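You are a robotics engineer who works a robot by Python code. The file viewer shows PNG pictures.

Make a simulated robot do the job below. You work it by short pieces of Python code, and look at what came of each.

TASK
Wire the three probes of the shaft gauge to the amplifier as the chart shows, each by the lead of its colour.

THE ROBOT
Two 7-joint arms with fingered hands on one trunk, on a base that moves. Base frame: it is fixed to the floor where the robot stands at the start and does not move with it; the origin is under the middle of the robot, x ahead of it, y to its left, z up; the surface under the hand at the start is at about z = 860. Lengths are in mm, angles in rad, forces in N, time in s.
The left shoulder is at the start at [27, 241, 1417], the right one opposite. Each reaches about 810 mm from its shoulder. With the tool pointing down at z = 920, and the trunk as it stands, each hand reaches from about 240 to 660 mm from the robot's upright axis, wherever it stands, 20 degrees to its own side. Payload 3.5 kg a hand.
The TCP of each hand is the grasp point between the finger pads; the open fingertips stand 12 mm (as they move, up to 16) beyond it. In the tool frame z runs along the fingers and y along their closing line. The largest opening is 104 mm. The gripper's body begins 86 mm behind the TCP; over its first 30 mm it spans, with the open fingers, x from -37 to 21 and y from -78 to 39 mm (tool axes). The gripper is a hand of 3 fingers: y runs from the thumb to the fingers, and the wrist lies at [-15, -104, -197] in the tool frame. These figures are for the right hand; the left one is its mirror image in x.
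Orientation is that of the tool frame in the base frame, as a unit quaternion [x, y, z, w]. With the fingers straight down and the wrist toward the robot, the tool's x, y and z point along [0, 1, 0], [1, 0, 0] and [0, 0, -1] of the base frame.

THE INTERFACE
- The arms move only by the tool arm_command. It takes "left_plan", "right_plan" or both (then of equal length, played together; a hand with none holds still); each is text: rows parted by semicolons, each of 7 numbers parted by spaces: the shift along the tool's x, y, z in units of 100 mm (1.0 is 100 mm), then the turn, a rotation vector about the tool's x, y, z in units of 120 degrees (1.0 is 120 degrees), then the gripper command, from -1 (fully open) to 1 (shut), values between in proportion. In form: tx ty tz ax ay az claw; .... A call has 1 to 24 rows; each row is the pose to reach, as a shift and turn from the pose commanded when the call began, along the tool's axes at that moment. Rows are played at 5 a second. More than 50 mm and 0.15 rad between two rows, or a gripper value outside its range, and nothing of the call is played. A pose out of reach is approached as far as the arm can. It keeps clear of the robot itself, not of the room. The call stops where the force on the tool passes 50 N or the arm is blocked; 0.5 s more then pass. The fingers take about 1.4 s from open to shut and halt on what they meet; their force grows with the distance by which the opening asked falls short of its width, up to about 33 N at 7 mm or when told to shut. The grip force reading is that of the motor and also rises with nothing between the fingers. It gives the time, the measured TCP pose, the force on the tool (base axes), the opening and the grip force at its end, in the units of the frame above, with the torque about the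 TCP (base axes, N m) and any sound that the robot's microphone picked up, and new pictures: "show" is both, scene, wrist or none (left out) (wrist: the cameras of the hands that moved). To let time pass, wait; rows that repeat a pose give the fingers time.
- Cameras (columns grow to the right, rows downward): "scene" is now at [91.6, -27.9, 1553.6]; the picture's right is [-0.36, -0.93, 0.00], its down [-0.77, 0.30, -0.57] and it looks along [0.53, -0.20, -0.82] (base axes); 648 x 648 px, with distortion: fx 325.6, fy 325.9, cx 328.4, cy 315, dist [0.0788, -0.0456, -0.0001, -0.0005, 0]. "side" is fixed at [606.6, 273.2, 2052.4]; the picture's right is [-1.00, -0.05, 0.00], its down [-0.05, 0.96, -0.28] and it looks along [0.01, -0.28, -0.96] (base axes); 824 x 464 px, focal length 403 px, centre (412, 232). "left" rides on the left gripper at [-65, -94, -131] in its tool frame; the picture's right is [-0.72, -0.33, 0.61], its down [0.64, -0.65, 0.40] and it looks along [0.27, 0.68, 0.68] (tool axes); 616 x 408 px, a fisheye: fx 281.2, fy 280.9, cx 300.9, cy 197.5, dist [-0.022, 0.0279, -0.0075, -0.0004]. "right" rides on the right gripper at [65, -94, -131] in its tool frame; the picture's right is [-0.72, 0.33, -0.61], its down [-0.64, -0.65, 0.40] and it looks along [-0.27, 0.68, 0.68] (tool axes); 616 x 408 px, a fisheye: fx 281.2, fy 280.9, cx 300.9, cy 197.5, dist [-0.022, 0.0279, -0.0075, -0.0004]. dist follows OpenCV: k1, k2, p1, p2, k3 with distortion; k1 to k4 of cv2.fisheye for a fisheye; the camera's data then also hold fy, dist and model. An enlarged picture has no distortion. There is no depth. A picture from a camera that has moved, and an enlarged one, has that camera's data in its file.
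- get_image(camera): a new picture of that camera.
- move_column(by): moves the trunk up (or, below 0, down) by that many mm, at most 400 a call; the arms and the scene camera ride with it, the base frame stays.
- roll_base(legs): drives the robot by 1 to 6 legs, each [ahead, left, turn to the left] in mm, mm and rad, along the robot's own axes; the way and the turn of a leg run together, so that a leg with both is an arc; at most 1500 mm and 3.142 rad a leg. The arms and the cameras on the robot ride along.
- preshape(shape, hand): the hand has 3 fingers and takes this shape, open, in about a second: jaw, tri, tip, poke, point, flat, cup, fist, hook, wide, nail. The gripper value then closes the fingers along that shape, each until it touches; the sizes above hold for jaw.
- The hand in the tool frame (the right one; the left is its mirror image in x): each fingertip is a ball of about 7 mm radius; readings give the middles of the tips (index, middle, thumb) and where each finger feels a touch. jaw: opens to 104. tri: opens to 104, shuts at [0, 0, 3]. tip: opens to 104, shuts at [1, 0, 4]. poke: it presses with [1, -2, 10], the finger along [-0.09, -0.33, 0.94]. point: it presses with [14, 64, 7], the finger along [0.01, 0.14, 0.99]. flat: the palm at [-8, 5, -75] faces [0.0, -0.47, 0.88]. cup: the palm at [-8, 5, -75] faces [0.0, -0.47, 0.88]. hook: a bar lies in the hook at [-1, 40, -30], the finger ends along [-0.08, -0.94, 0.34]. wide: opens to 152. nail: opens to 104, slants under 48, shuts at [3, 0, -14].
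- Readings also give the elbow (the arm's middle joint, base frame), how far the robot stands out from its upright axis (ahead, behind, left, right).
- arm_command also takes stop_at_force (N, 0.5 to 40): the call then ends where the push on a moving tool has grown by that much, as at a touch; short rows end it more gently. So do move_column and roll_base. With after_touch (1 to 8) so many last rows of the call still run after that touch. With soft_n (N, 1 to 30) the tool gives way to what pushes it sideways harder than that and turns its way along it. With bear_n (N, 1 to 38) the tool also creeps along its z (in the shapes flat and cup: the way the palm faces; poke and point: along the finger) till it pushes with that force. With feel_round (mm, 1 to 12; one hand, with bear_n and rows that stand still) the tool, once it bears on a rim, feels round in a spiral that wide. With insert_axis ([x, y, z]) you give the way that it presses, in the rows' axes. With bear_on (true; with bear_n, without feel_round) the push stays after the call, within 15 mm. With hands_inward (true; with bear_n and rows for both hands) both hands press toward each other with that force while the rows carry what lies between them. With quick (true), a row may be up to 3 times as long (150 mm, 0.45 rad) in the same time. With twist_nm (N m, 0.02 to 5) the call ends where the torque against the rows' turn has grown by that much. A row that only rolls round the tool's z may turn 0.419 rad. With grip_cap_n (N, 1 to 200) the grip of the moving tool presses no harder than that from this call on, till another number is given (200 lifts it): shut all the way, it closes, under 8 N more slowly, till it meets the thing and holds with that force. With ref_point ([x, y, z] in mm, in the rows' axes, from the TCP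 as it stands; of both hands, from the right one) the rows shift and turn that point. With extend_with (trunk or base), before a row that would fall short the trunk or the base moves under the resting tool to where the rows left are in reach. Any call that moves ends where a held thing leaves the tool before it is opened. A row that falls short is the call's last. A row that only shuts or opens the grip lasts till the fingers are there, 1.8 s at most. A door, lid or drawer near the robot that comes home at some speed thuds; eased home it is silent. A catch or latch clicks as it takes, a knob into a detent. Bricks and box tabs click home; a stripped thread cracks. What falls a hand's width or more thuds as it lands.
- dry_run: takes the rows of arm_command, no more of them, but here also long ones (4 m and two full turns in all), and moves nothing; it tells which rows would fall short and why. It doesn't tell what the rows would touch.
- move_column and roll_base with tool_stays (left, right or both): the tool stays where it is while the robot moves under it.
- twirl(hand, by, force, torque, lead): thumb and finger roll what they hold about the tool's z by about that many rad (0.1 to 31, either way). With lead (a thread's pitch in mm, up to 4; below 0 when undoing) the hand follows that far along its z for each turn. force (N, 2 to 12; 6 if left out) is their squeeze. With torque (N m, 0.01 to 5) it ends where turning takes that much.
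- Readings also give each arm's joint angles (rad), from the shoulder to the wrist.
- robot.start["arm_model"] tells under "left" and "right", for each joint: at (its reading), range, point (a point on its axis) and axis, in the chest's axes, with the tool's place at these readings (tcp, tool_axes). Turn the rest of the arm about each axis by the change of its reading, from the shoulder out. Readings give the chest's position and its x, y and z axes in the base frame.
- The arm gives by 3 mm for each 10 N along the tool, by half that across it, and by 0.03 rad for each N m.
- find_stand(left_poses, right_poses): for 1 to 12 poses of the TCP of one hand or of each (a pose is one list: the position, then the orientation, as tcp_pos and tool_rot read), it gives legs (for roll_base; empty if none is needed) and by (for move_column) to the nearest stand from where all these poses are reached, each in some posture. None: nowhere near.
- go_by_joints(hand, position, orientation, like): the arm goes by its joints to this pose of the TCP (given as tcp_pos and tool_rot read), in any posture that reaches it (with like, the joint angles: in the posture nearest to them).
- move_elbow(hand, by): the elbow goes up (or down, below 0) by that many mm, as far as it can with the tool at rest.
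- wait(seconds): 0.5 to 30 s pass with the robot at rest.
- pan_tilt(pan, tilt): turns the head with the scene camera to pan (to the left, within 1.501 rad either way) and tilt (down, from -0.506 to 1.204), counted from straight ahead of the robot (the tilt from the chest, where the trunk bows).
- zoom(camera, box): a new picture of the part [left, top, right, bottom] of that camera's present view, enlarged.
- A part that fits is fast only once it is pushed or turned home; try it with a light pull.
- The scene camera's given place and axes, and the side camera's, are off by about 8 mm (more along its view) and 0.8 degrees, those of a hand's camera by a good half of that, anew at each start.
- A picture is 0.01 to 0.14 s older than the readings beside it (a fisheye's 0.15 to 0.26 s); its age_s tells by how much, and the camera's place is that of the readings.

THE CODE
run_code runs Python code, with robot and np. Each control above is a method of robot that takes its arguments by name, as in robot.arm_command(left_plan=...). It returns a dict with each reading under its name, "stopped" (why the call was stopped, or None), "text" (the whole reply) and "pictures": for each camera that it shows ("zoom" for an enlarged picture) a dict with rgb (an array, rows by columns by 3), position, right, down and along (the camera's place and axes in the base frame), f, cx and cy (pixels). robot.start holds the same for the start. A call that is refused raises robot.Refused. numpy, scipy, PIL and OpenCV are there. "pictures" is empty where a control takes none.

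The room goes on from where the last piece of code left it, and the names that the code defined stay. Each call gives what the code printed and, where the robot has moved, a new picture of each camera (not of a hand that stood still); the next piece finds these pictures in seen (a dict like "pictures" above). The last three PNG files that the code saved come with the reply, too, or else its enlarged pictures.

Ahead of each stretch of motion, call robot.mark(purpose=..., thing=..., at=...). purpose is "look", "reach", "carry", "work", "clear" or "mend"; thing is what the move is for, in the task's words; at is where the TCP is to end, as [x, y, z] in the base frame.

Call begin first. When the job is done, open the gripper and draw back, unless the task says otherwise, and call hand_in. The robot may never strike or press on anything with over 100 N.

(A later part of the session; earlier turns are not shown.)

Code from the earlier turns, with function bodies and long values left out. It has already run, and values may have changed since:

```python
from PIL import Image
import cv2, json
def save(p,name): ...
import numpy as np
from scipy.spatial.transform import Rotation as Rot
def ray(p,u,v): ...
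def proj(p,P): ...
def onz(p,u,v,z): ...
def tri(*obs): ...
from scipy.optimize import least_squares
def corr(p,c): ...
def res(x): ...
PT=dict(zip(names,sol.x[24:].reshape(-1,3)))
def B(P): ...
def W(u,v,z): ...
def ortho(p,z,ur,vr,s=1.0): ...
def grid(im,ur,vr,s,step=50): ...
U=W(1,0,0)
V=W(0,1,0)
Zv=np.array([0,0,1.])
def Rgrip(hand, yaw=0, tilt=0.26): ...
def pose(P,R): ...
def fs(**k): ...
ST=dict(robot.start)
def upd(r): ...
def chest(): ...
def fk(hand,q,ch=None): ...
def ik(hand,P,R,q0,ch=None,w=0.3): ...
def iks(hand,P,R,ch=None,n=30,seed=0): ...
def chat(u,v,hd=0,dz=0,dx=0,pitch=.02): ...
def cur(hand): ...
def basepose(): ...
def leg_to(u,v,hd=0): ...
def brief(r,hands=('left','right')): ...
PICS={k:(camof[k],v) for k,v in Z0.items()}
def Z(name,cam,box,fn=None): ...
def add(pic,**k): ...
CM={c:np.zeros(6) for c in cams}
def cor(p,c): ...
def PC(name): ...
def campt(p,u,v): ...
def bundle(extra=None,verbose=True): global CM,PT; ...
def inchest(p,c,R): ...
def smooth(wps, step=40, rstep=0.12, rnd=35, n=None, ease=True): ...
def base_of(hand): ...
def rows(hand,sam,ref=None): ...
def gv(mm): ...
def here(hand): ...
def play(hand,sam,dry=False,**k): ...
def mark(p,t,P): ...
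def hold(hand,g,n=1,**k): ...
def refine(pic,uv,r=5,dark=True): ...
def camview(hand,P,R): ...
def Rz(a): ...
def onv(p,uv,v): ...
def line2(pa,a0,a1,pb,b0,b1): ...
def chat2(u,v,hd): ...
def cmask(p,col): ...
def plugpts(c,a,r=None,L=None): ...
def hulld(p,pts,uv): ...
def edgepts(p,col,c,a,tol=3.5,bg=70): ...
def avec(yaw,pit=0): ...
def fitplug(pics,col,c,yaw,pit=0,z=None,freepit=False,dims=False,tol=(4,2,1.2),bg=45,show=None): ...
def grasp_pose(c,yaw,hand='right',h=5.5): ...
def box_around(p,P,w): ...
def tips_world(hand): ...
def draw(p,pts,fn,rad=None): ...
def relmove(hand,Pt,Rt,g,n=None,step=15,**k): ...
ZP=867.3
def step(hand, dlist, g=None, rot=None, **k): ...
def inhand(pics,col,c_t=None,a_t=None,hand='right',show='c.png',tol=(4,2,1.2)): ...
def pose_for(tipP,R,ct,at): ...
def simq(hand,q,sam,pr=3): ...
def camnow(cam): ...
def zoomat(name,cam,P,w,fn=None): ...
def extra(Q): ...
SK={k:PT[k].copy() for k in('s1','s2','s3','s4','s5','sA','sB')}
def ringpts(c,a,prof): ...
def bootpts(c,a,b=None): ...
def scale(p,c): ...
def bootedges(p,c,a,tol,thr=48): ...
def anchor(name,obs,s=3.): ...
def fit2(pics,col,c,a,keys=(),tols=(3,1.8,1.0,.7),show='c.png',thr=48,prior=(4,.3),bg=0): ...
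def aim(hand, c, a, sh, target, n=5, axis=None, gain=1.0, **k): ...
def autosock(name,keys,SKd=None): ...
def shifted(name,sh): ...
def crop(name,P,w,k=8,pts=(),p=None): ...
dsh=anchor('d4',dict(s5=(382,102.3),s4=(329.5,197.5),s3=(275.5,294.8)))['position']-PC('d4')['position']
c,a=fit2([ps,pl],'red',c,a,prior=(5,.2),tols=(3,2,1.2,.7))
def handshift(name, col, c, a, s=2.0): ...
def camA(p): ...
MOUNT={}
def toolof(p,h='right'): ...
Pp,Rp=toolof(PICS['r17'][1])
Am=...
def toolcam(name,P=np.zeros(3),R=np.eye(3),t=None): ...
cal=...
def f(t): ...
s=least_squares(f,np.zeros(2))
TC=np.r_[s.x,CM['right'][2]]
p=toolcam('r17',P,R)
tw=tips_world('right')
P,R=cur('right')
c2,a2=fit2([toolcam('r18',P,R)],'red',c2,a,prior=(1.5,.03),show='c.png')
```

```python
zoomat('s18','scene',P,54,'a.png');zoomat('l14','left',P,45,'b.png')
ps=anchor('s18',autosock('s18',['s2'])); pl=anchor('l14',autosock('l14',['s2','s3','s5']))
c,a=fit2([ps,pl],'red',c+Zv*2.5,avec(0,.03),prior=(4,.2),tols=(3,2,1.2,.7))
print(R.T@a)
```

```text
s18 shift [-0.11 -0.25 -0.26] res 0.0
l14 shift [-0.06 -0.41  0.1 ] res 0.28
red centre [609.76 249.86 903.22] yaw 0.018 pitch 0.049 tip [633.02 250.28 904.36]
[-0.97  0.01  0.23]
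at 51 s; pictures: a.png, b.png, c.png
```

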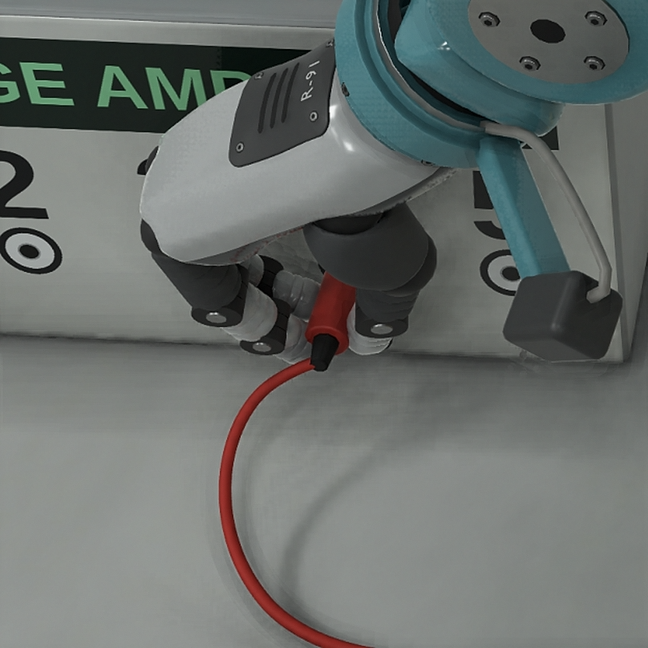

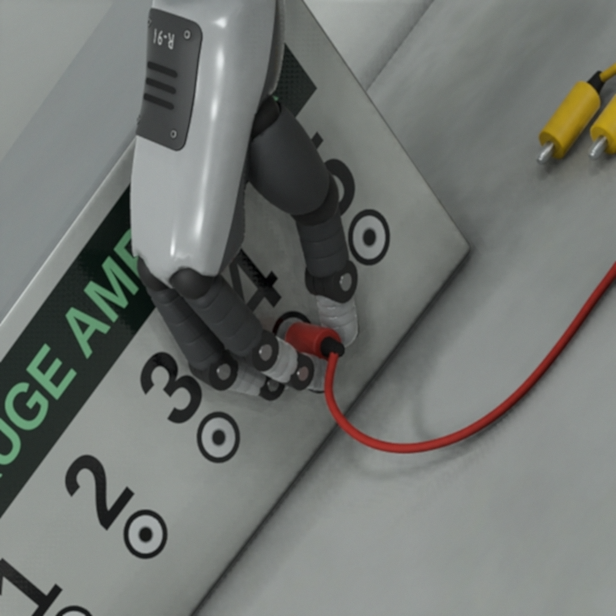

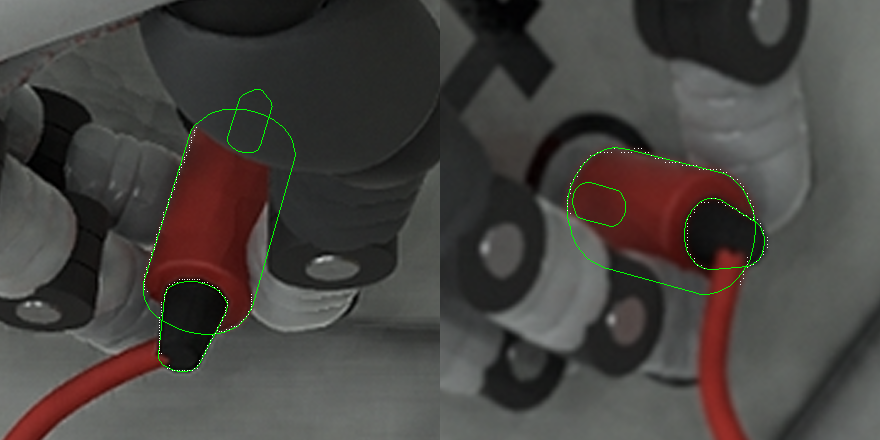

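```python
P4=cur('right')[0]
mark('work','red lead into channel 4',P4+U*6)
ds=np.arange(1.5,10.6,1.5); Rr=Rot.from_rotvec(V*0.03).as_matrix()
r=step('right',[U*d+Zv*.6 for d in ds],rot=[Rr]*len(ds),stop_at_force=20); print(r['right_fingertips'],r.get('right_touch')); print('moved',B(cur('right')[0]-P4))
P,R=cur('right')
zoomat('s19','scene',P,54);zoomat('l15','left',P,45);zoomat('d8','side',P+U*10,39);Z('r19','right',[235,205,335,305],'b.png')
Image.fromarray(np.hstack([crop(n,SK['s4']-U*6,40,7,[SK['s4'],SK['s4']-U*5,SK['s4']-U*10],shifted(n,dsh)) for n in('d6','d8')])).save('a.png')
ps=anchor('s19',autosock('s19',['s2'])); pl=anchor('l15',autosock('l15',['s2','s3','s5']))
c,a=fit2([ps,pl],'red',c+U*4,a,prior=(5,.1),tols=(3,2,1.2,.7))
```

```text
t 52.3 stopped None
right uvz [605.92 253.86 903.3 ] F [-12.99   1.1   -0.2 ] T [ 0.   -0.01 -0.01] open 5.7 gf 30.3 q [0.951, 0.801, -0.901, 1.637, 0.97, -1.011, -0.204] elb [ 511. -123. 1080.]
 err [-5.58  1.75 -0.3 ] rot 0.012
  > right joints allow a turn about the tool's z of: [3.316, -1.745]
[[6.5, 8.1, 4.4], [-12.4, 9.2, 4.2], [1.3, -13.4, 2.0]] [[6.5, 6.4, 1.4], [-12.3, 5.1, 2.6], [2.2, -9.3, 1.6]]
moved [4.92 1.75 0.3 ]
s19 shift [-0.08 -0.18 -0.19] res 0.0
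l15 shift [ 0.69  0.68 -1.23] res 0.31
red centre [611.54 251.48 903.06] yaw -0.049 pitch 0.053 tip [634.78 250.35 904.3 ]
at 52 s; pictures: scene, right, side, b.png, a.png, c.png
```

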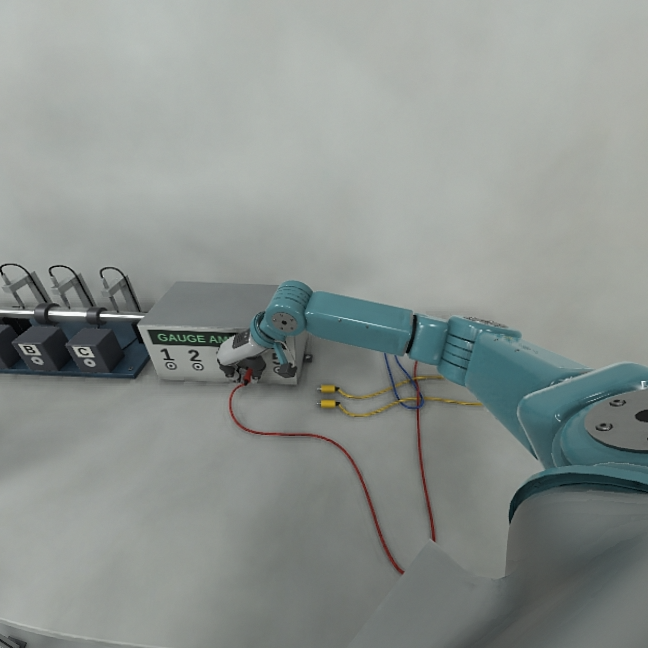

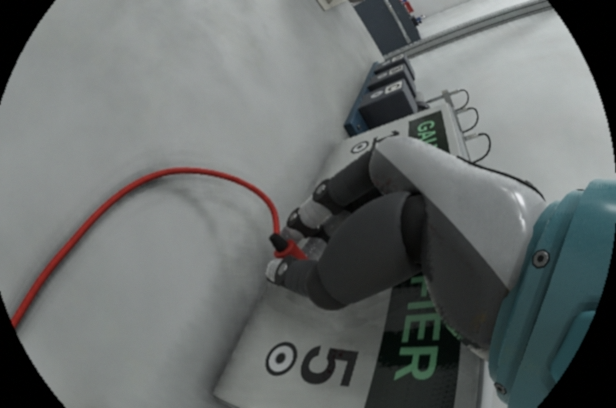

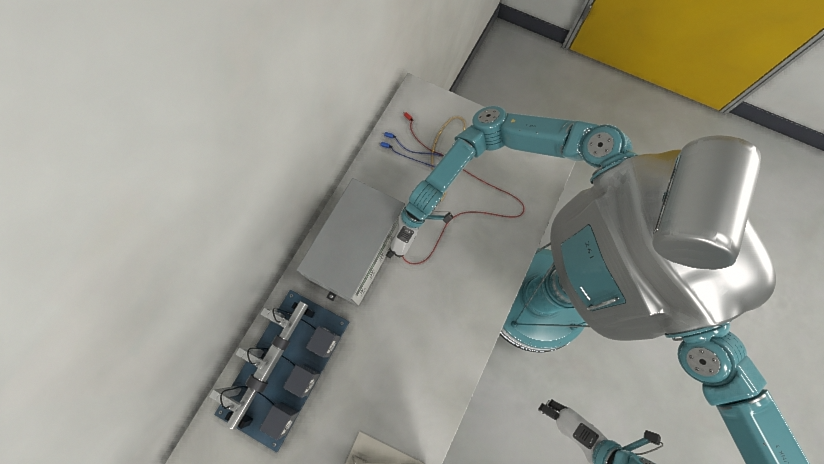

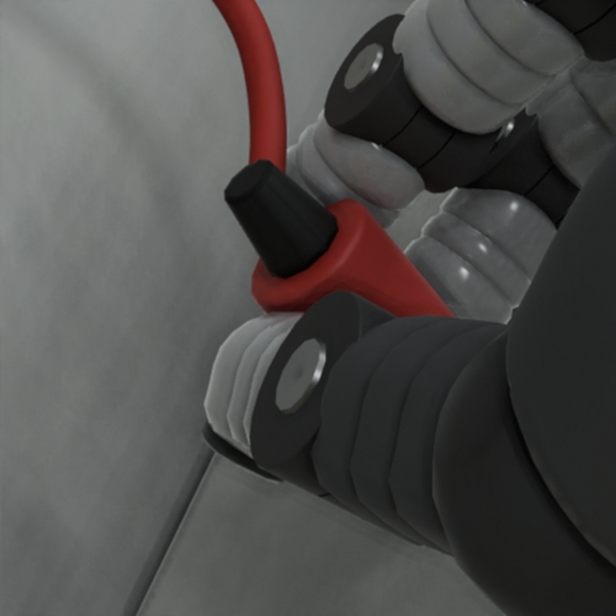

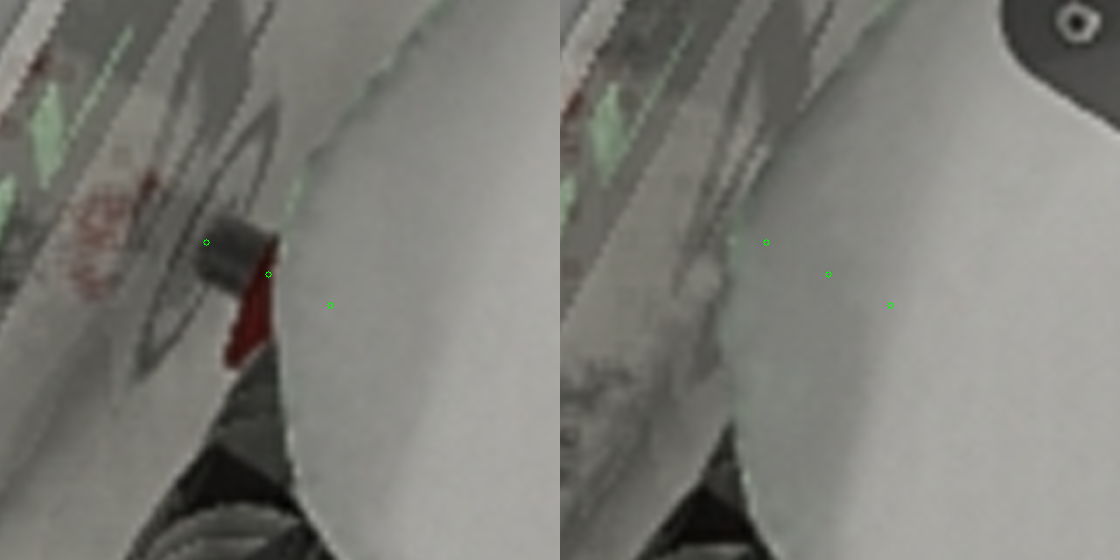

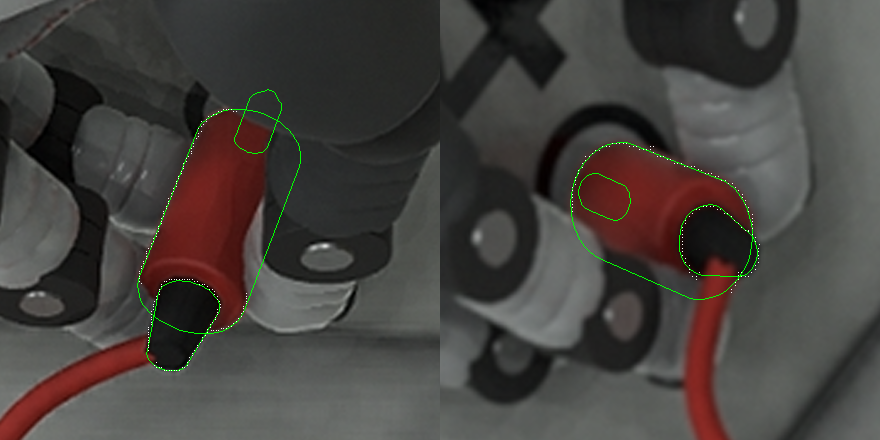

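```python
ds=np.arange(1,7.1,1.)
r=step('right',[U*d-V*(1.2+.25*d)+Zv*.3 for d in ds],stop_at_force=12); print(r['right_fingertips'],r.get('right_touch')); print('moved',B(cur('right')[0]-P4))
P,R=cur('right')
zoomat('s20','scene',P,54,'a.png');zoomat('l16','left',P,45);Z('r20','right',[235,205,335,305],'b.png')
ps=anchor('s20',autosock('s20',['s2'])); pl=anchor('l16',autosock('l16',['s2','s3','s5']))
c,a=fit2([ps,pl],'red',c+U*2.5,a,prior=(5,.1),tols=(3,2,1.2,.7))
```

```text
t 53.9 stopped None
right uvz [608.06 251.88 904.7 ] F [-16.94   3.88   0.1 ] T [0.   0.01 0.11] open 5.4 gf 29.3 q [0.953, 0.806, -0.897, 1.623, 0.995, -1.005, -0.23] elb [ 512. -123. 1080.]
 err [-4.86  0.97  1.1 ] rot 0.007
  > right joints allow a turn about the tool's z of: [3.316, -1.571]
  > heard: snap
[[6.5, 8.1, 4.4], [-11.7, 9.6, 3.9], [1.6, -13.2, 2.2]] [[5.7, 5.5, 1.9], [-13.3, 5.6, 3.1], [1.2, -7.7, 2.3]]
moved [ 7.06 -0.23  1.7 ]
s20 shift [-0.07 -0.41 -0.32] res 0.0
l16 shift [ 0.73  0.55 -1.09] res 0.32
red centre [615.68 250.4  903.68] yaw -0.007 pitch 0.03 tip [638.97 250.23 904.37]
at 54 s; pictures: scene, side, a.png, b.png, c.png
```

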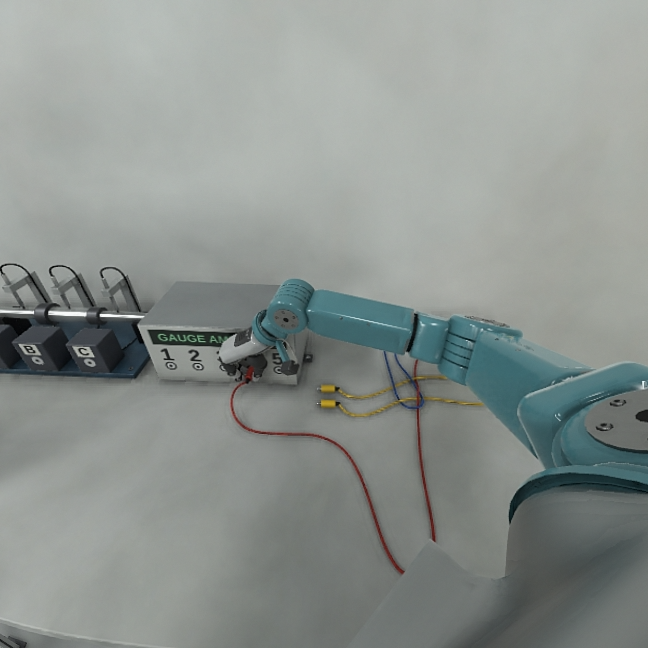

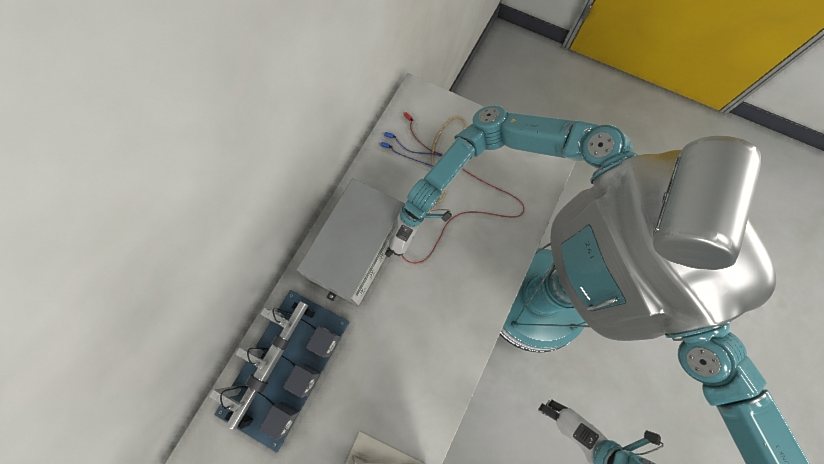

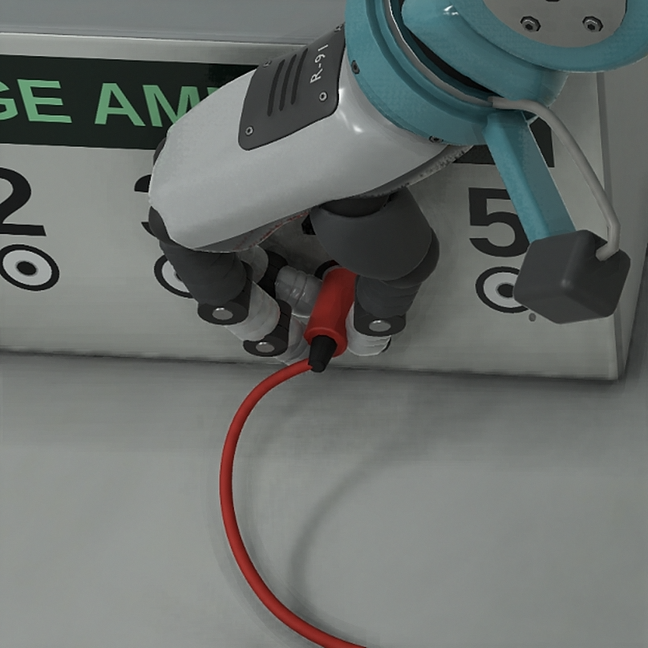

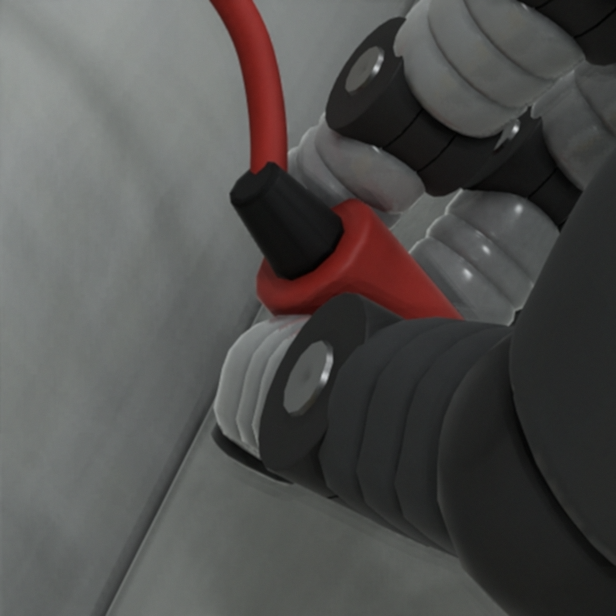

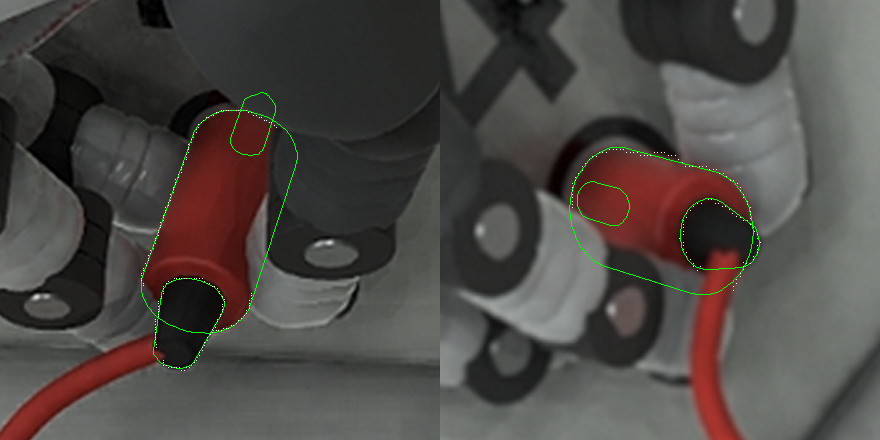

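```python
mark('work','red lead in channel 4',cur('right')[0]-U*4)
r=step('right',[-U*4+V*1,-U*8+V*2,-U*11+V*2.6]); 
F0=B(r['right_contact_force'])[0]
need=max(0.5,(3.2-F0)/1.5)
r=step('right',[-U*need*.5,-U*need,-U*need,-U*need],stop_at_force=7)
P,R=cur('right')
zoomat('s21','scene',P,54,'a.png');zoomat('l17','left',P,45)
ps=anchor('s21',autosock('s21',['s2'])); pl=anchor('l17',autosock('l17',['s2','s3','s5']))
c,a=fit2([ps,pl],'red',c,a,prior=(5,.1),tols=(3,2,1.2,.7))
```

```text
t 54.8 stopped None
right uvz [607.69 251.49 905.2 ] F [-3.37  1.3   1.  ] T [0.04 0.02 0.03] open 5.3 gf 30.2 q [0.949, 0.805, -0.897, 1.642, 0.965, -1.012, -0.202] elb [ 511. -122. 1082.]
 err [10.63 -2.99  0.5 ] rot 0.011
  > right joints allow a turn about the tool's z of: [3.316, -1.745]
t 56.0 stopped None
right uvz [606.61 251.2  904.  ] F [ 2.3  -0.91  0.7 ] T [ 0.03 -0.03 -0.07] open 5.3 gf 30.0 q [0.944, 0.806, -0.897, 1.656, 0.946, -1.018, -0.182] elb [ 512. -126. 1081.]
 err [ 3.3  -0.29 -1.2 ] rot 0.011
  > right joints allow a turn about the tool's z of: [3.316, -1.745]
s21 shift [-0.12 -0.39 -0.35] res 0.0
l17 shift [ 0.78 -0.05 -0.27] res 0.3
red centre [615.59 249.44 904.33] yaw 0.04 pitch 0.001 tip [638.88 250.38 904.34]
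at 56 s; pictures: scene, side, a.png, c.png
```

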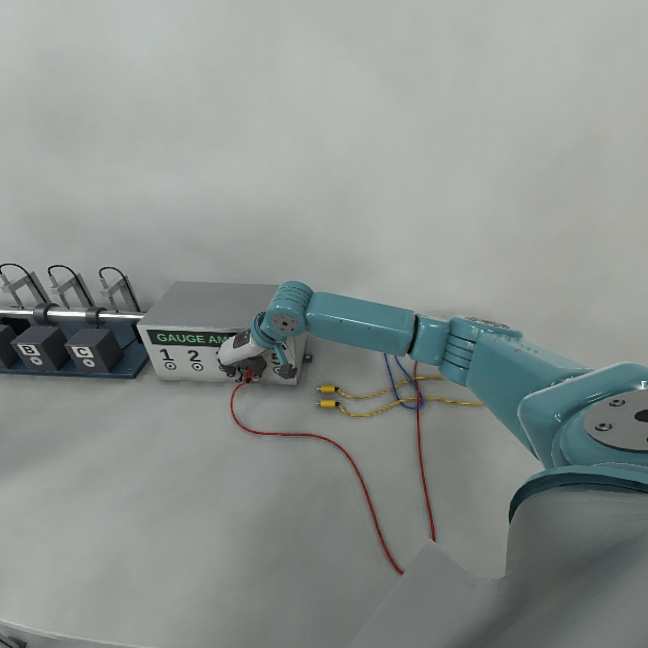

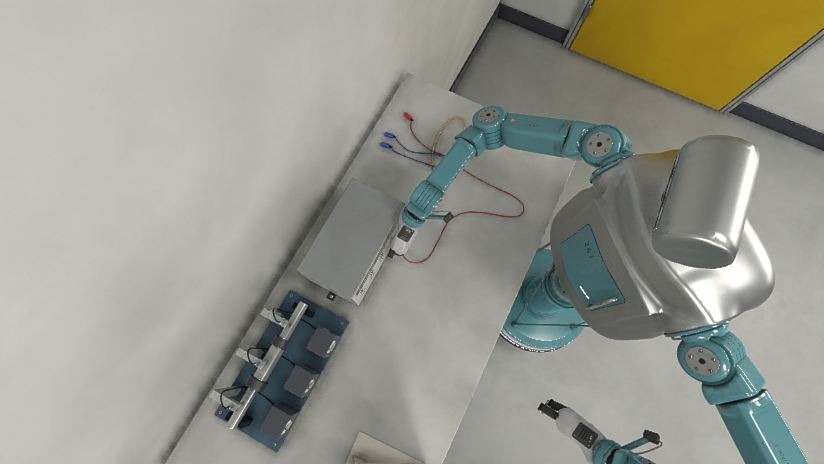

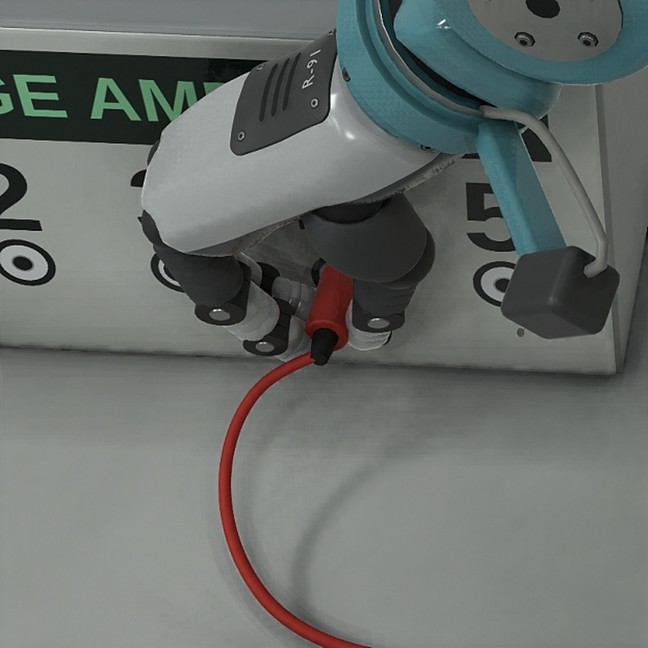

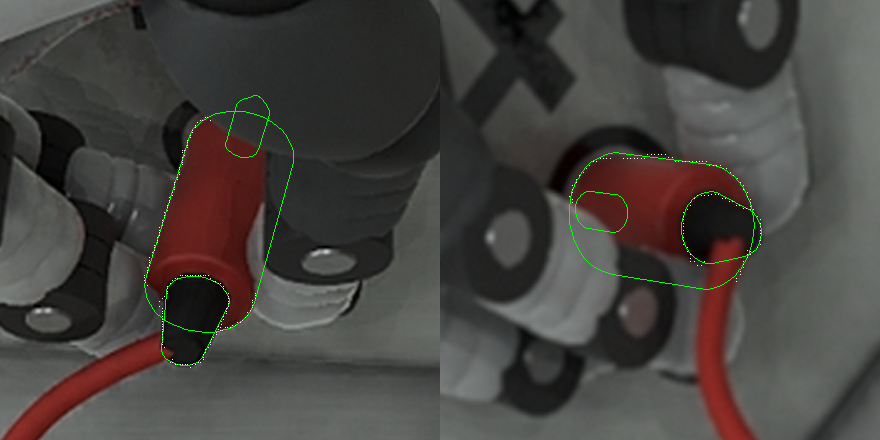

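```python
def fittool(name,col,c_t,a_t,y=None,zfix=None,show=None,tols=(3,1.8,1,.6),ay=.1,thr=48):
    # plug pose in the tool frame from one hand picture; y (across the grip) is given
    p=toolcam(name); x=np.r_[c_t,a_t[1],a_t[2]]; x0=x.copy()
    if y is not None: x0[1]=y
    ax=lambda v:np.array([-np.sqrt(1-v[3]**2-v[4]**2),v[3],v[4]])
    for tl in tols:
        e1=edgepts(p,col,x[:3],ax(x),tl,0)[0]; e2=bootedges(p,x[:3],ax(x),tl,thr); sc=scale(p,x[:3])
        def f(v):
            r=[]
            for pts,e in((plugpts(v[:3],ax(v)),e1),(bootpts(v[:3],ax(v)),e2)):
                if len(e):
                    d=hulld(p,pts,e)[0]/sc; k=tl/4
                    r+=list(np.where(d<0,-k*np.sqrt(np.log1p((d/k)**2)),k*np.sqrt(2*(np.sqrt(1+(d/k)**2)-1)))/.25*np.sqrt(3/sc)*.5)
            return np.r_[r,(v[0]-x0[0])/5,(v[1]-x0[1])/.1,(v[2]-x0[2])/5,(v[3]-x0[3])/ay,(v[4]-x0[4])/.2]
        x=least_squares(f,x,x_scale=[1,1,1,.05,.05]).x
    if show:
        im=np.asarray(p['rgb']).astype(np.uint8).copy()
        for pts in(plugpts(x[:3],ax(x)),bootpts(x[:3],ax(x))): cv2.polylines(im,[hulld(p,pts,np.zeros((1,2)))[1].round().astype(np.int32)],True,(0,255,0),1)
        Image.fromarray(im).save(show)
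    print(name,'centre',x[:3],'axis',ax(x)); return x[:3],ax(x)
for n,z,y in[('r8',8,1.5),('r9',7,-1.7),('r11',8,-1.7),('r13',8,-1.7),('r14',8,-1.7),('r17',3,-.4),('r18',0,-1.7),('r19',0,-1.7),('r20',0,-1.7)]:
    fittool(n,'red',np.array([-5,y,z]),np.array([-.97,0,.23]),y=y)
```

```text
r8 centre [-5.68  1.45  8.85] axis [-0.97  0.01  0.23]
r9 centre [-1.39 -1.71  5.82] axis [-0.92  0.11  0.37]
r11 centre [-3.83 -1.71  8.4 ] axis [-0.96  0.    0.29]
r13 centre [-3.38 -1.71  8.26] axis [-0.95  0.03  0.32]
r14 centre [-3.22 -1.71  8.47] axis [-0.96  0.01  0.28]
r17 centre [-5.24 -0.43  4.37] axis [-0.98  0.01  0.18]
r18 centre [-5.4  -1.72 -0.02] axis [-0.97  0.04  0.24]
r19 centre [-2.97 -1.71 -0.58] axis [-0.97  0.    0.26]
r20 centre [-3.73 -1.71 -1.09] axis [-0.97 -0.01  0.24]
at 56 s; pictures: none, as the robot has not moved
```

```python
print('wall foot',B(onz(PC('p1scene'),520,286,0)),B(onz(PC('p1scene'),568,272,0)),B(onz(PC('sd'),456,91,0)),B(onz(PC('sd'),498,16,0)))
PHI=0.11
x=fitplug([PC('s10')],'blue',PT['B1'],.18,z=ZP); xB1=x
Pg,Rg=grasp_pose(x[:3],x[3],h=5.8); pre=Pg-Rg[:,2]*24
P,R=cur('right'); g=gv(30)
wps=[(P,R,g),(P-R[:,2]*55,R,g),(W(580,120,1000),Rgrip('right',.05,.2),g),(W(670,0,1000),Rgrip('right',.12,.15),g),(pre-Rg[:,2]*45-U*10,Rg,g),(pre,Rg,g)]
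sam=smooth(wps,step=36,rnd=30); print(len(sam),B(pre))
r=play('right',sam,dry=True)
q=simq('right',np.array(ST['right_joint angles']),sam+[(Pg,Rg,g)]); print(B(fk('right',q)[2][5]))
```

```text
wall foot [  896.   -1241.94     0.  ] [  888.96 -1588.3      0.  ] [ 889.46 -955.21    0.  ] [  895.85 -1585.2      0.  ]
blue uvz [811.28 -41.16 867.3 ] yaw 0.169 pit 0.0 r,L [ 7.32 28.6 ] n [149] rms 0.15
17 [802.77 -42.62 896.95]
right hand would fall short: row 17 (row 17: the arm is stretched; short by 4.0 mm and 0.0 rad; another posture of the arm reaches the last pose; with extend_with the robot looks for a place from which the rows are in reach)
right fingertips at the last pose, as now bent (base frame): [[703.0, -369.0, 892.0], [719.0, -370.0, 893.0], [705.0, -390.0, 894.0]]
    [603. 251. 917.] [ 0.96  0.81 -0.89  1.69  0.95 -1.05 -0.16] 0.0 [ 513. -126. 1084.]
    [588. 198. 975.] [ 0.96  1.02 -0.81  1.92  1.11 -1.13 -0.13] 0.0 [ 519. -179. 1117.]
    [ 594.  102. 1000.] [ 0.84  1.39 -0.72  2.04  1.46 -0.97 -0.32] 0.0 [ 496. -271. 1180.]
    [ 656.   19. 1000.] [ 0.78  1.58 -0.74  1.78  1.93 -0.92 -0.88] 0.0 [ 476. -303. 1220.]
    [739. -25. 966.] [ 0.86  1.36 -0.73  1.24  1.98 -1.19 -1.28] 0.0 [ 499. -264. 1174.]
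    [799. -43. 907.] [ 1.21  0.97 -0.81  0.37  1.81 -1.42 -1.76] 0.0 [ 534. -151. 1150.]
    [805. -42. 873.] [ 1.21  0.89 -0.78  0.2   1.78 -1.37 -1.88] 7.5 [ 535. -128. 1143.]
[ 805.4  -145.09 1072.77]
at 56 s; pictures: scene, side
```

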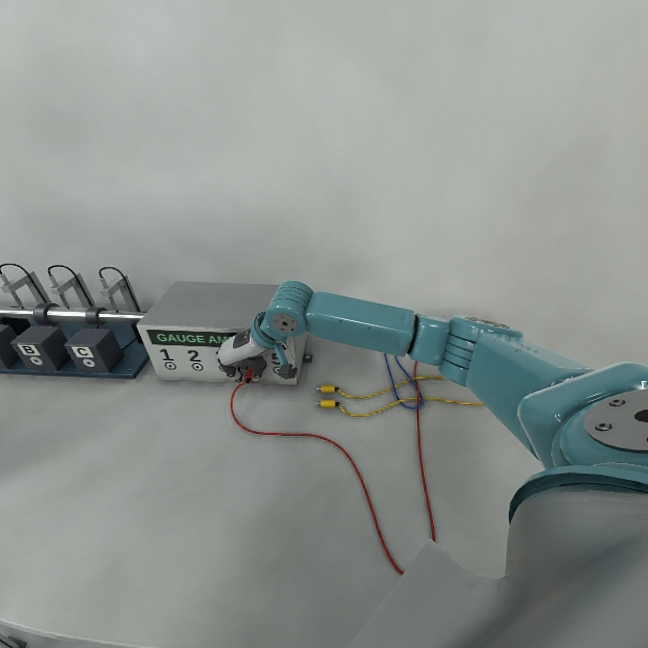

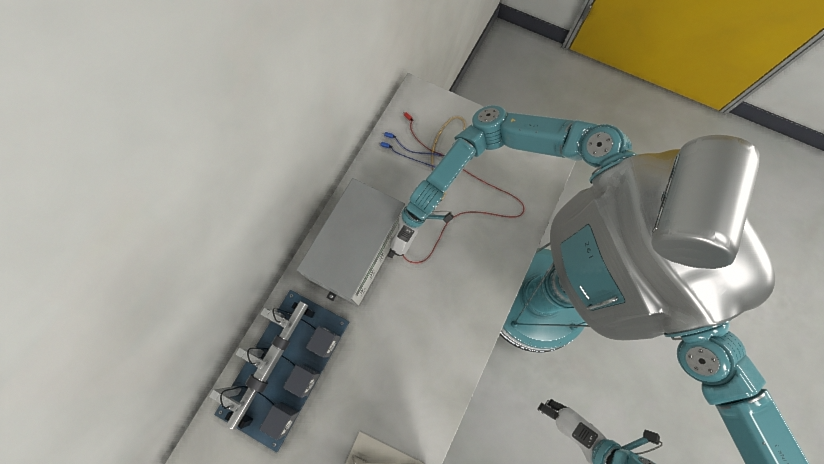

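```python
P,R=cur('right')
mark('clear','red lead',P-R[:,2]*55)
r=hold('right',g)
P,R=cur('right')
wps=[(P,R,g),(P-R[:,2]*55,R,g),(W(580,110,995),Rgrip('right',0,.2),g),(W(690,-105,990),Rgrip('right',-.04,.15),g)]
sam=smooth(wps,step=38,rnd=30)
mark('reach','blue lead',Pg)
r=play('right',sam)
r=brief(robot.roll_base(legs=[leg_to(35,-45,1.0)])); print(basepose())
```

```text
t 57.4 stopped None
right uvz [604.19 252.61 904.1 ] F [-0.13  0.27  0.6 ] T [ 0.03 -0.03 -0.02] open 30.1 gf 0.0 q [0.944, 0.805, -0.899, 1.658, 0.949, -1.018, -0.183] elb [ 511. -124. 1080.]
 tips [[6.4, 22.7, 4.2], [-9.7, 21.5, 4.2], [0.2, -22.3, 2.9]] []
t 60.7 stopped None
right uvz [ 688.37 -106.35  988.  ] F [-0.91 -0.42 -0.1 ] T [0.01 0.   0.01] open 29.9 gf 0.1 q [0.831, 1.843, -1.061, 1.628, 2.375, -0.806, -1.307] elb [ 435. -338. 1270.]
 err [-1.63 -1.35 -2.  ] rot 0.007
  > right joints allow a turn about the tool's z of: [1.222, -2.269]
t 62.1 stopped None
left uvz [ -23.34  410.84 1047.6 ] F [ 0.19  0.31 -0.2 ] T [ 0.01  0.   -0.02] open 47.7 gf 0.1 q [0.705, 1.707, -0.55, 2.314, 1.936, -0.92, -0.422] elb [-383.  310. 1253.]
right uvz [706.17 -25.71 988.5 ] F [ 0.13 -0.27  1.3 ] T [-0.   -0.02  0.  ] open 29.9 gf 0.0 q [0.829, 1.843, -1.059, 1.63, 2.372, -0.806, -1.304] elb [ 506. -304. 1271.]
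(np.float64(35.183656163605384), np.float64(-38.84945738309858), np.float64(0.9967044872159482))
at 62 s; pictures: scene, right, left, side
```

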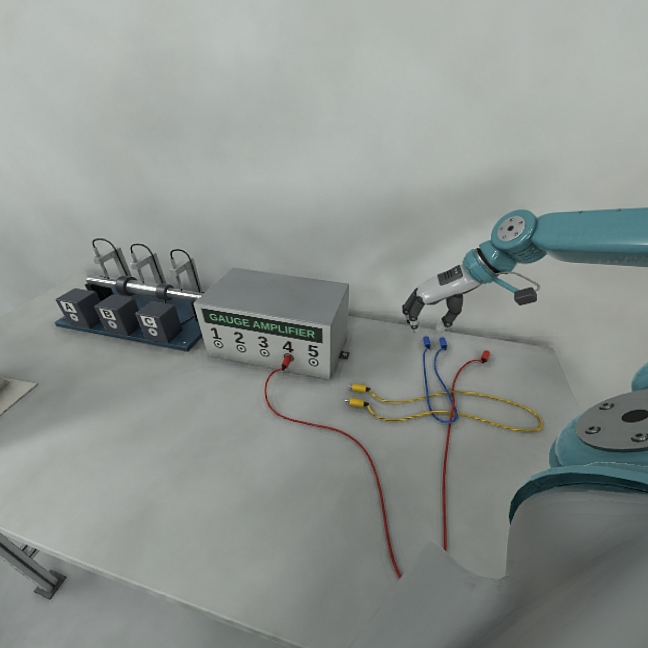

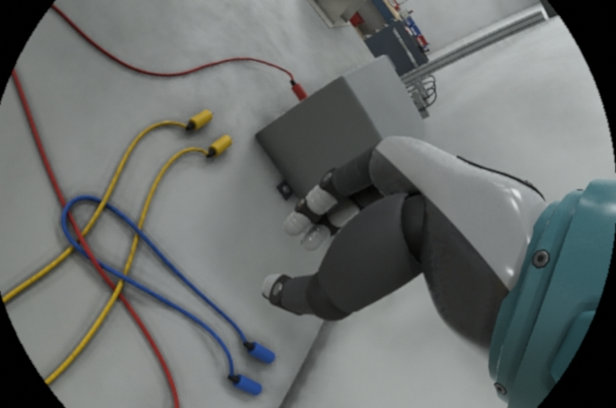

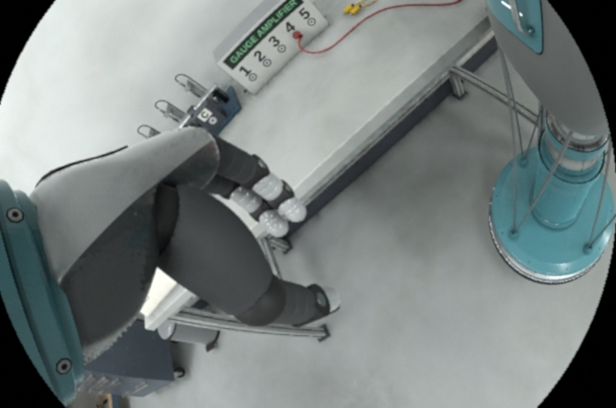

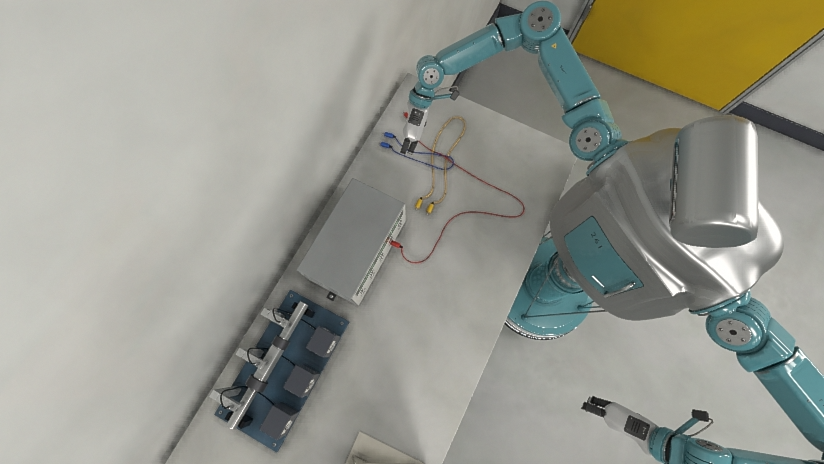

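```python
def zoomhand(name,Pw,w,fn=None):
    P,R=cur('right'); p=camnow('right'); Z(name,'right',box_around(p,Pw,w),fn); return toolcam(name,P,R)
p=zoomhand('r21',xB1[:3],35)
x=fitplug([p],'blue',xB1[:3],xB1[3],z=ZP,tol=(6,3,1.2))
Pg,Rg=grasp_pose(x[:3],x[3],h=5.8); pre=Pg-Rg[:,2]*23
P,R=cur('right'); g=gv(30)
sam=smooth([(P,R,g),(pre-Rg[:,2]*35-U*8,Rg,g),(pre,Rg,g)],step=28,rnd=25)
r=play('right',sam+[(Pg-Zv*3,Rg,g)],dry=True)
if 'every row is in reach' in r['text']:
    r=play('right',sam); print(r['right_fingertips'])
    p=zoomhand('r22',x[:3],55); draw(p,tips_world('right'),'a.png',7)
    x=fitplug([p],'blue',x[:3],x[3],z=ZP,tol=(4,2,1.2),show='c.png')
```

```text
blue uvz [809.9  -41.45 867.3 ] yaw 0.17 pit 0.0 r,L [ 7.33 28.6 ] n [274] rms 0.07
every row is in reach
right fingertips at the last pose, as now bent (base frame): [[712.0, -356.0, 865.0], [728.0, -361.0, 867.0], [705.0, -401.0, 867.0]]
t 63.9 stopped None
right uvz [802.11 -43.63 896.3 ] F [-0.23 -0.22 -0.2 ] T [-0.   -0.01  0.01] open 29.9 gf 0.1 q [0.874, 1.358, -0.997, 0.787, 2.299, -1.15, -1.648] elb [ 552. -218. 1164.]
 err [ 0.61 -0.73  0.34] rot 0.004
  > right joints allow a turn about the tool's z of: [0.698, -0.175]
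[[6.4, 22.7, 4.2], [-11.0, 21.9, 4.1], [0.2, -22.3, 2.9]]
blue uvz [809.24 -41.41 867.3 ] yaw 0.177 pit 0.0 r,L [ 7.33 28.6 ] n [202] rms 0.11
at 64 s; pictures: scene, right, side, a.png, c.png
```

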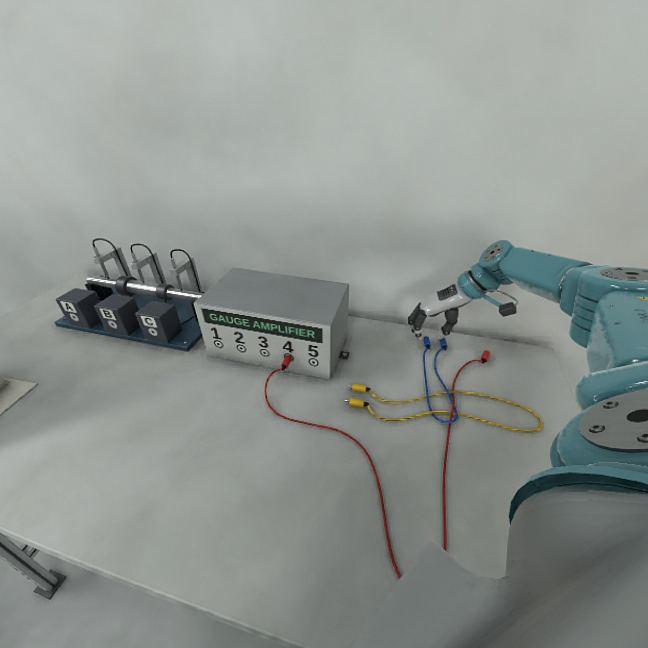

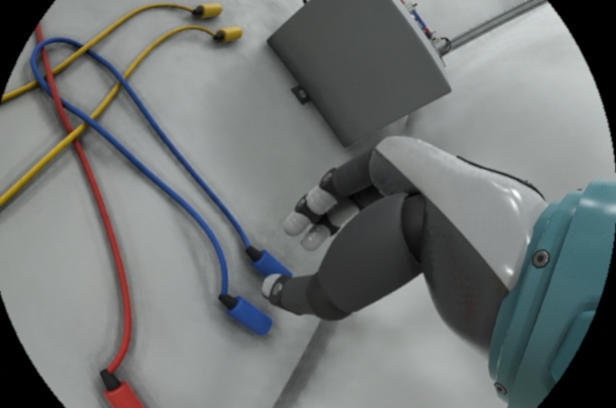

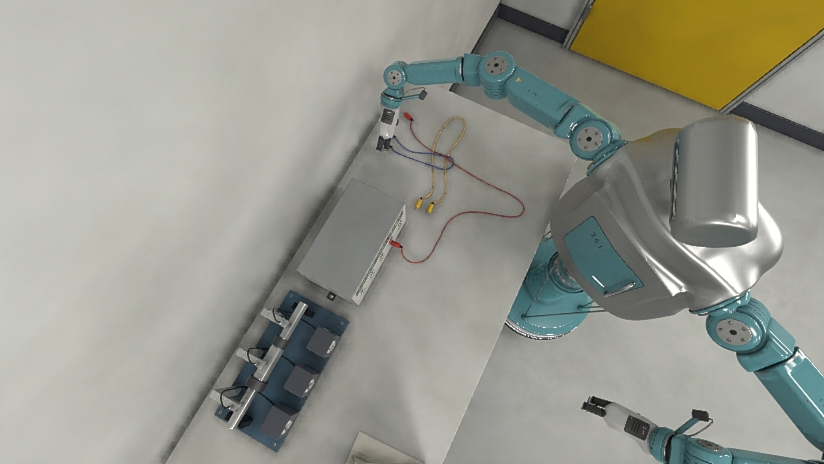

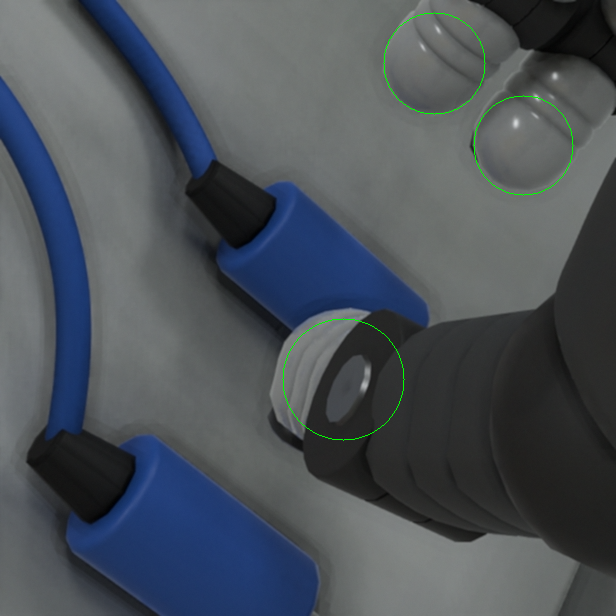

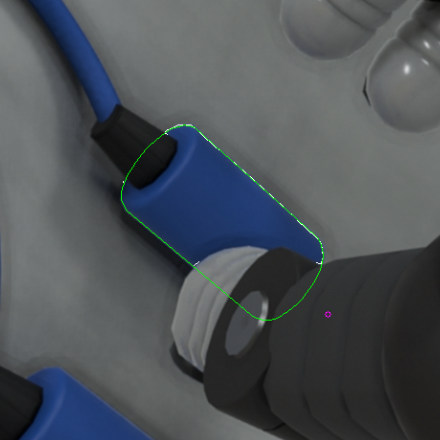

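```python
DG=5.8
def touchdown(x,col,name,left=1.5,f=4):
    Pg,Rg=grasp_pose(x[:3],x[3],h=5.8); a=avec(x[3]); Pg=Pg+np.cross(Zv,a)*left; P,R=cur('right'); g=gv(26.5)
    d=Pg-P; dh=d-Zv*d[2]
    sam=[(P+dh*min(1,k*1.6)+Zv*d[2]*k,Rg,g) for k in(.3,.6,.85,1.0)]+[(Pg-Zv*k,Rg,g) for k in(1.2,2.4,3.6,4.8)]
    r=play('right',sam,stop_at_force=f); print(r['right_fingertips'],r.get('right_touch'))
    P,R=cur('right'); Z(name,'right',[235,205,335,305]); p=toolcam(name,P,R); draw(p,tips_world('right'),'a.png',7)
    tw=tips_world('right'); zp=tw[:,2].min()-8.4+7.33
    x=fitplug([p],col,x[:3],x[3],z=zp,tol=(4,2,1.2)); a=avec(x[3])
    print('tips along',(tw-x[:3])@a,'left',(tw-x[:3])@np.cross(Zv,a),'above',tw[:,2]-x[2],'plug in tool',R.T@(x[:3]-P),R.T@a)
    return x
x=touchdown(x,'blue','r23')
```

```text
t 66.0 stopped stopped in row 7 (right hand): the force on the tool changed by as much as was asked; the commanded pose now lies on the row's line, as far along as the tool got
right uvz [802.44 -39.39 873.2 ] F [-0.57  0.28  2.3 ] T [0.03 0.03 0.01] open 26.2 gf 0.0 q [0.853, 1.3, -0.986, 0.714, 2.3, -1.141, -1.693] elb [ 551. -206. 1152.]
 err [-0.82  1.56  4.9 ] rot 0.005
  > right joints allow a turn about the tool's z of: [0.698, -0.175]
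  > stopped in row 7 (right hand): the force on the tool changed by as much as was asked; the commanded pose now lies on the row's line, as far along as the tool got
[[5.7, 19.9, 4.1], [-11.0, 19.8, 3.9], [0.2, -20.3, 3.1]] [[9.8, 21.1, 11.7], None, None]
blue uvz [809.04 -39.75 867.43] yaw 0.17 pit -0.0 r,L [ 7.33 28.6 ] n [246] rms 0.14
tips along [-11.69   4.88  -6.24] left [ 21.36  21.3  -18.83] above [1.07 3.15 2.65] plug in tool [-5.75 -1.49  6.46] [-0.99 -0.    0.11]
at 66 s; pictures: scene, right, side, a.png
```

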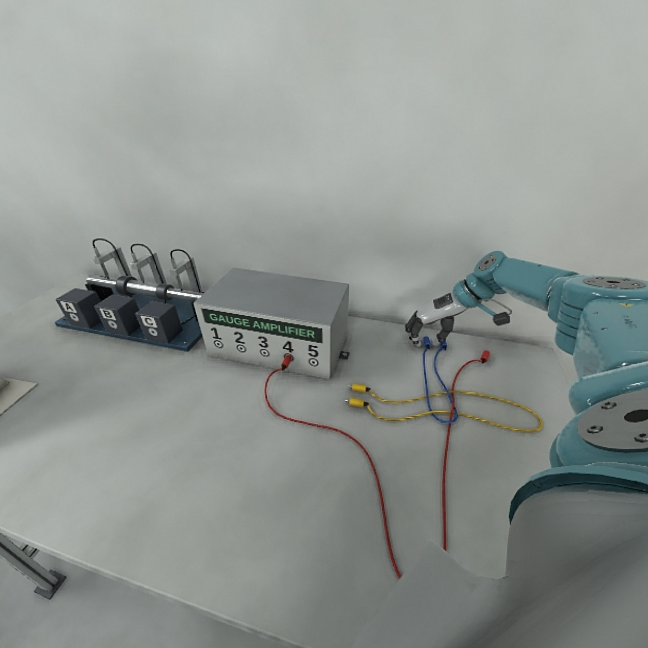

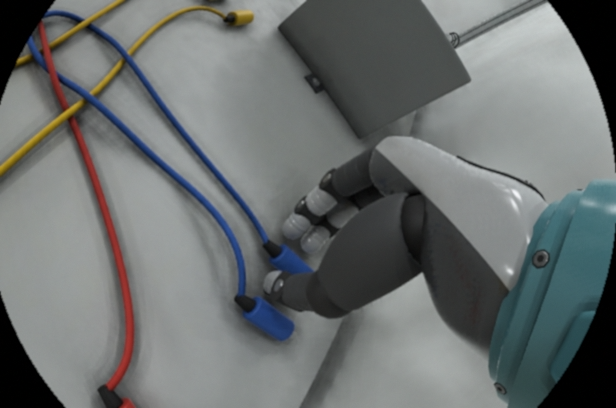

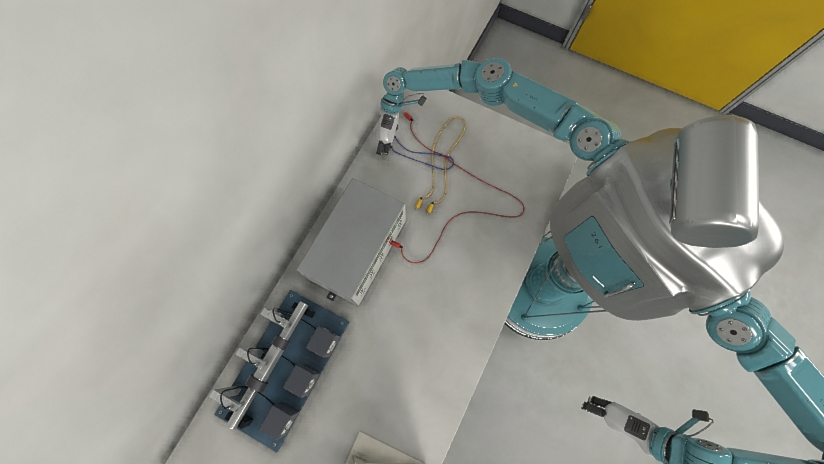

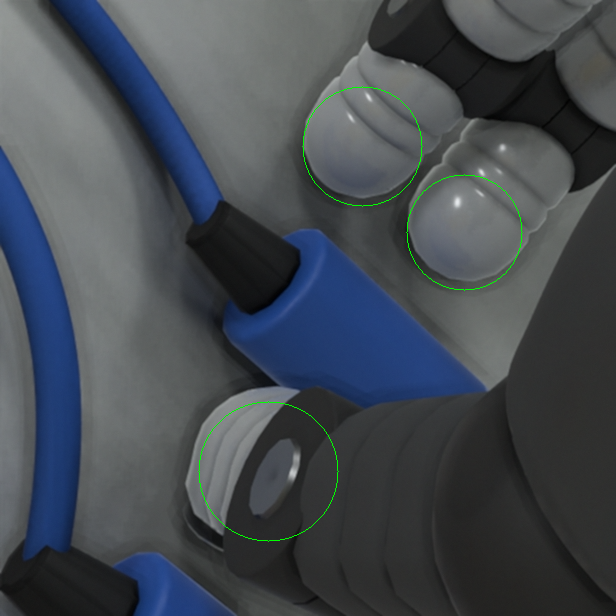

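```python
r=hold('right',1.0,grip_cap_n=30)
Z('r24','right',[235,205,335,305])
ct,at=fittool('r24','blue',np.array([-5.5,-1.7,4.]),np.array([-.99,0,.12]),y=-1.7,show='a.png')
```

```text
t 67.5 stopped None
right uvz [802.9  -38.95 874.3 ] F [-0.22  0.23  4.2 ] T [0. 0. 0.] open 4.8 gf 30.3 q [0.855, 1.3, -0.988, 0.716, 2.299, -1.141, -1.691] elb [ 552. -205. 1153.]
 tips [[6.0, 10.1, 3.5], [-11.2, 10.6, 3.8], [0.2, -12.6, 2.7]] [('right_touch', [[5.8, 5.7, 4.8], [-10.6, 5.0, 5.3], [-0.2, -7.7, 4.8]])]
r24 centre [-4.26 -1.71  4.85] axis [-0.99  0.05  0.13]
at 68 s; pictures: scene, right, side, a.png
```

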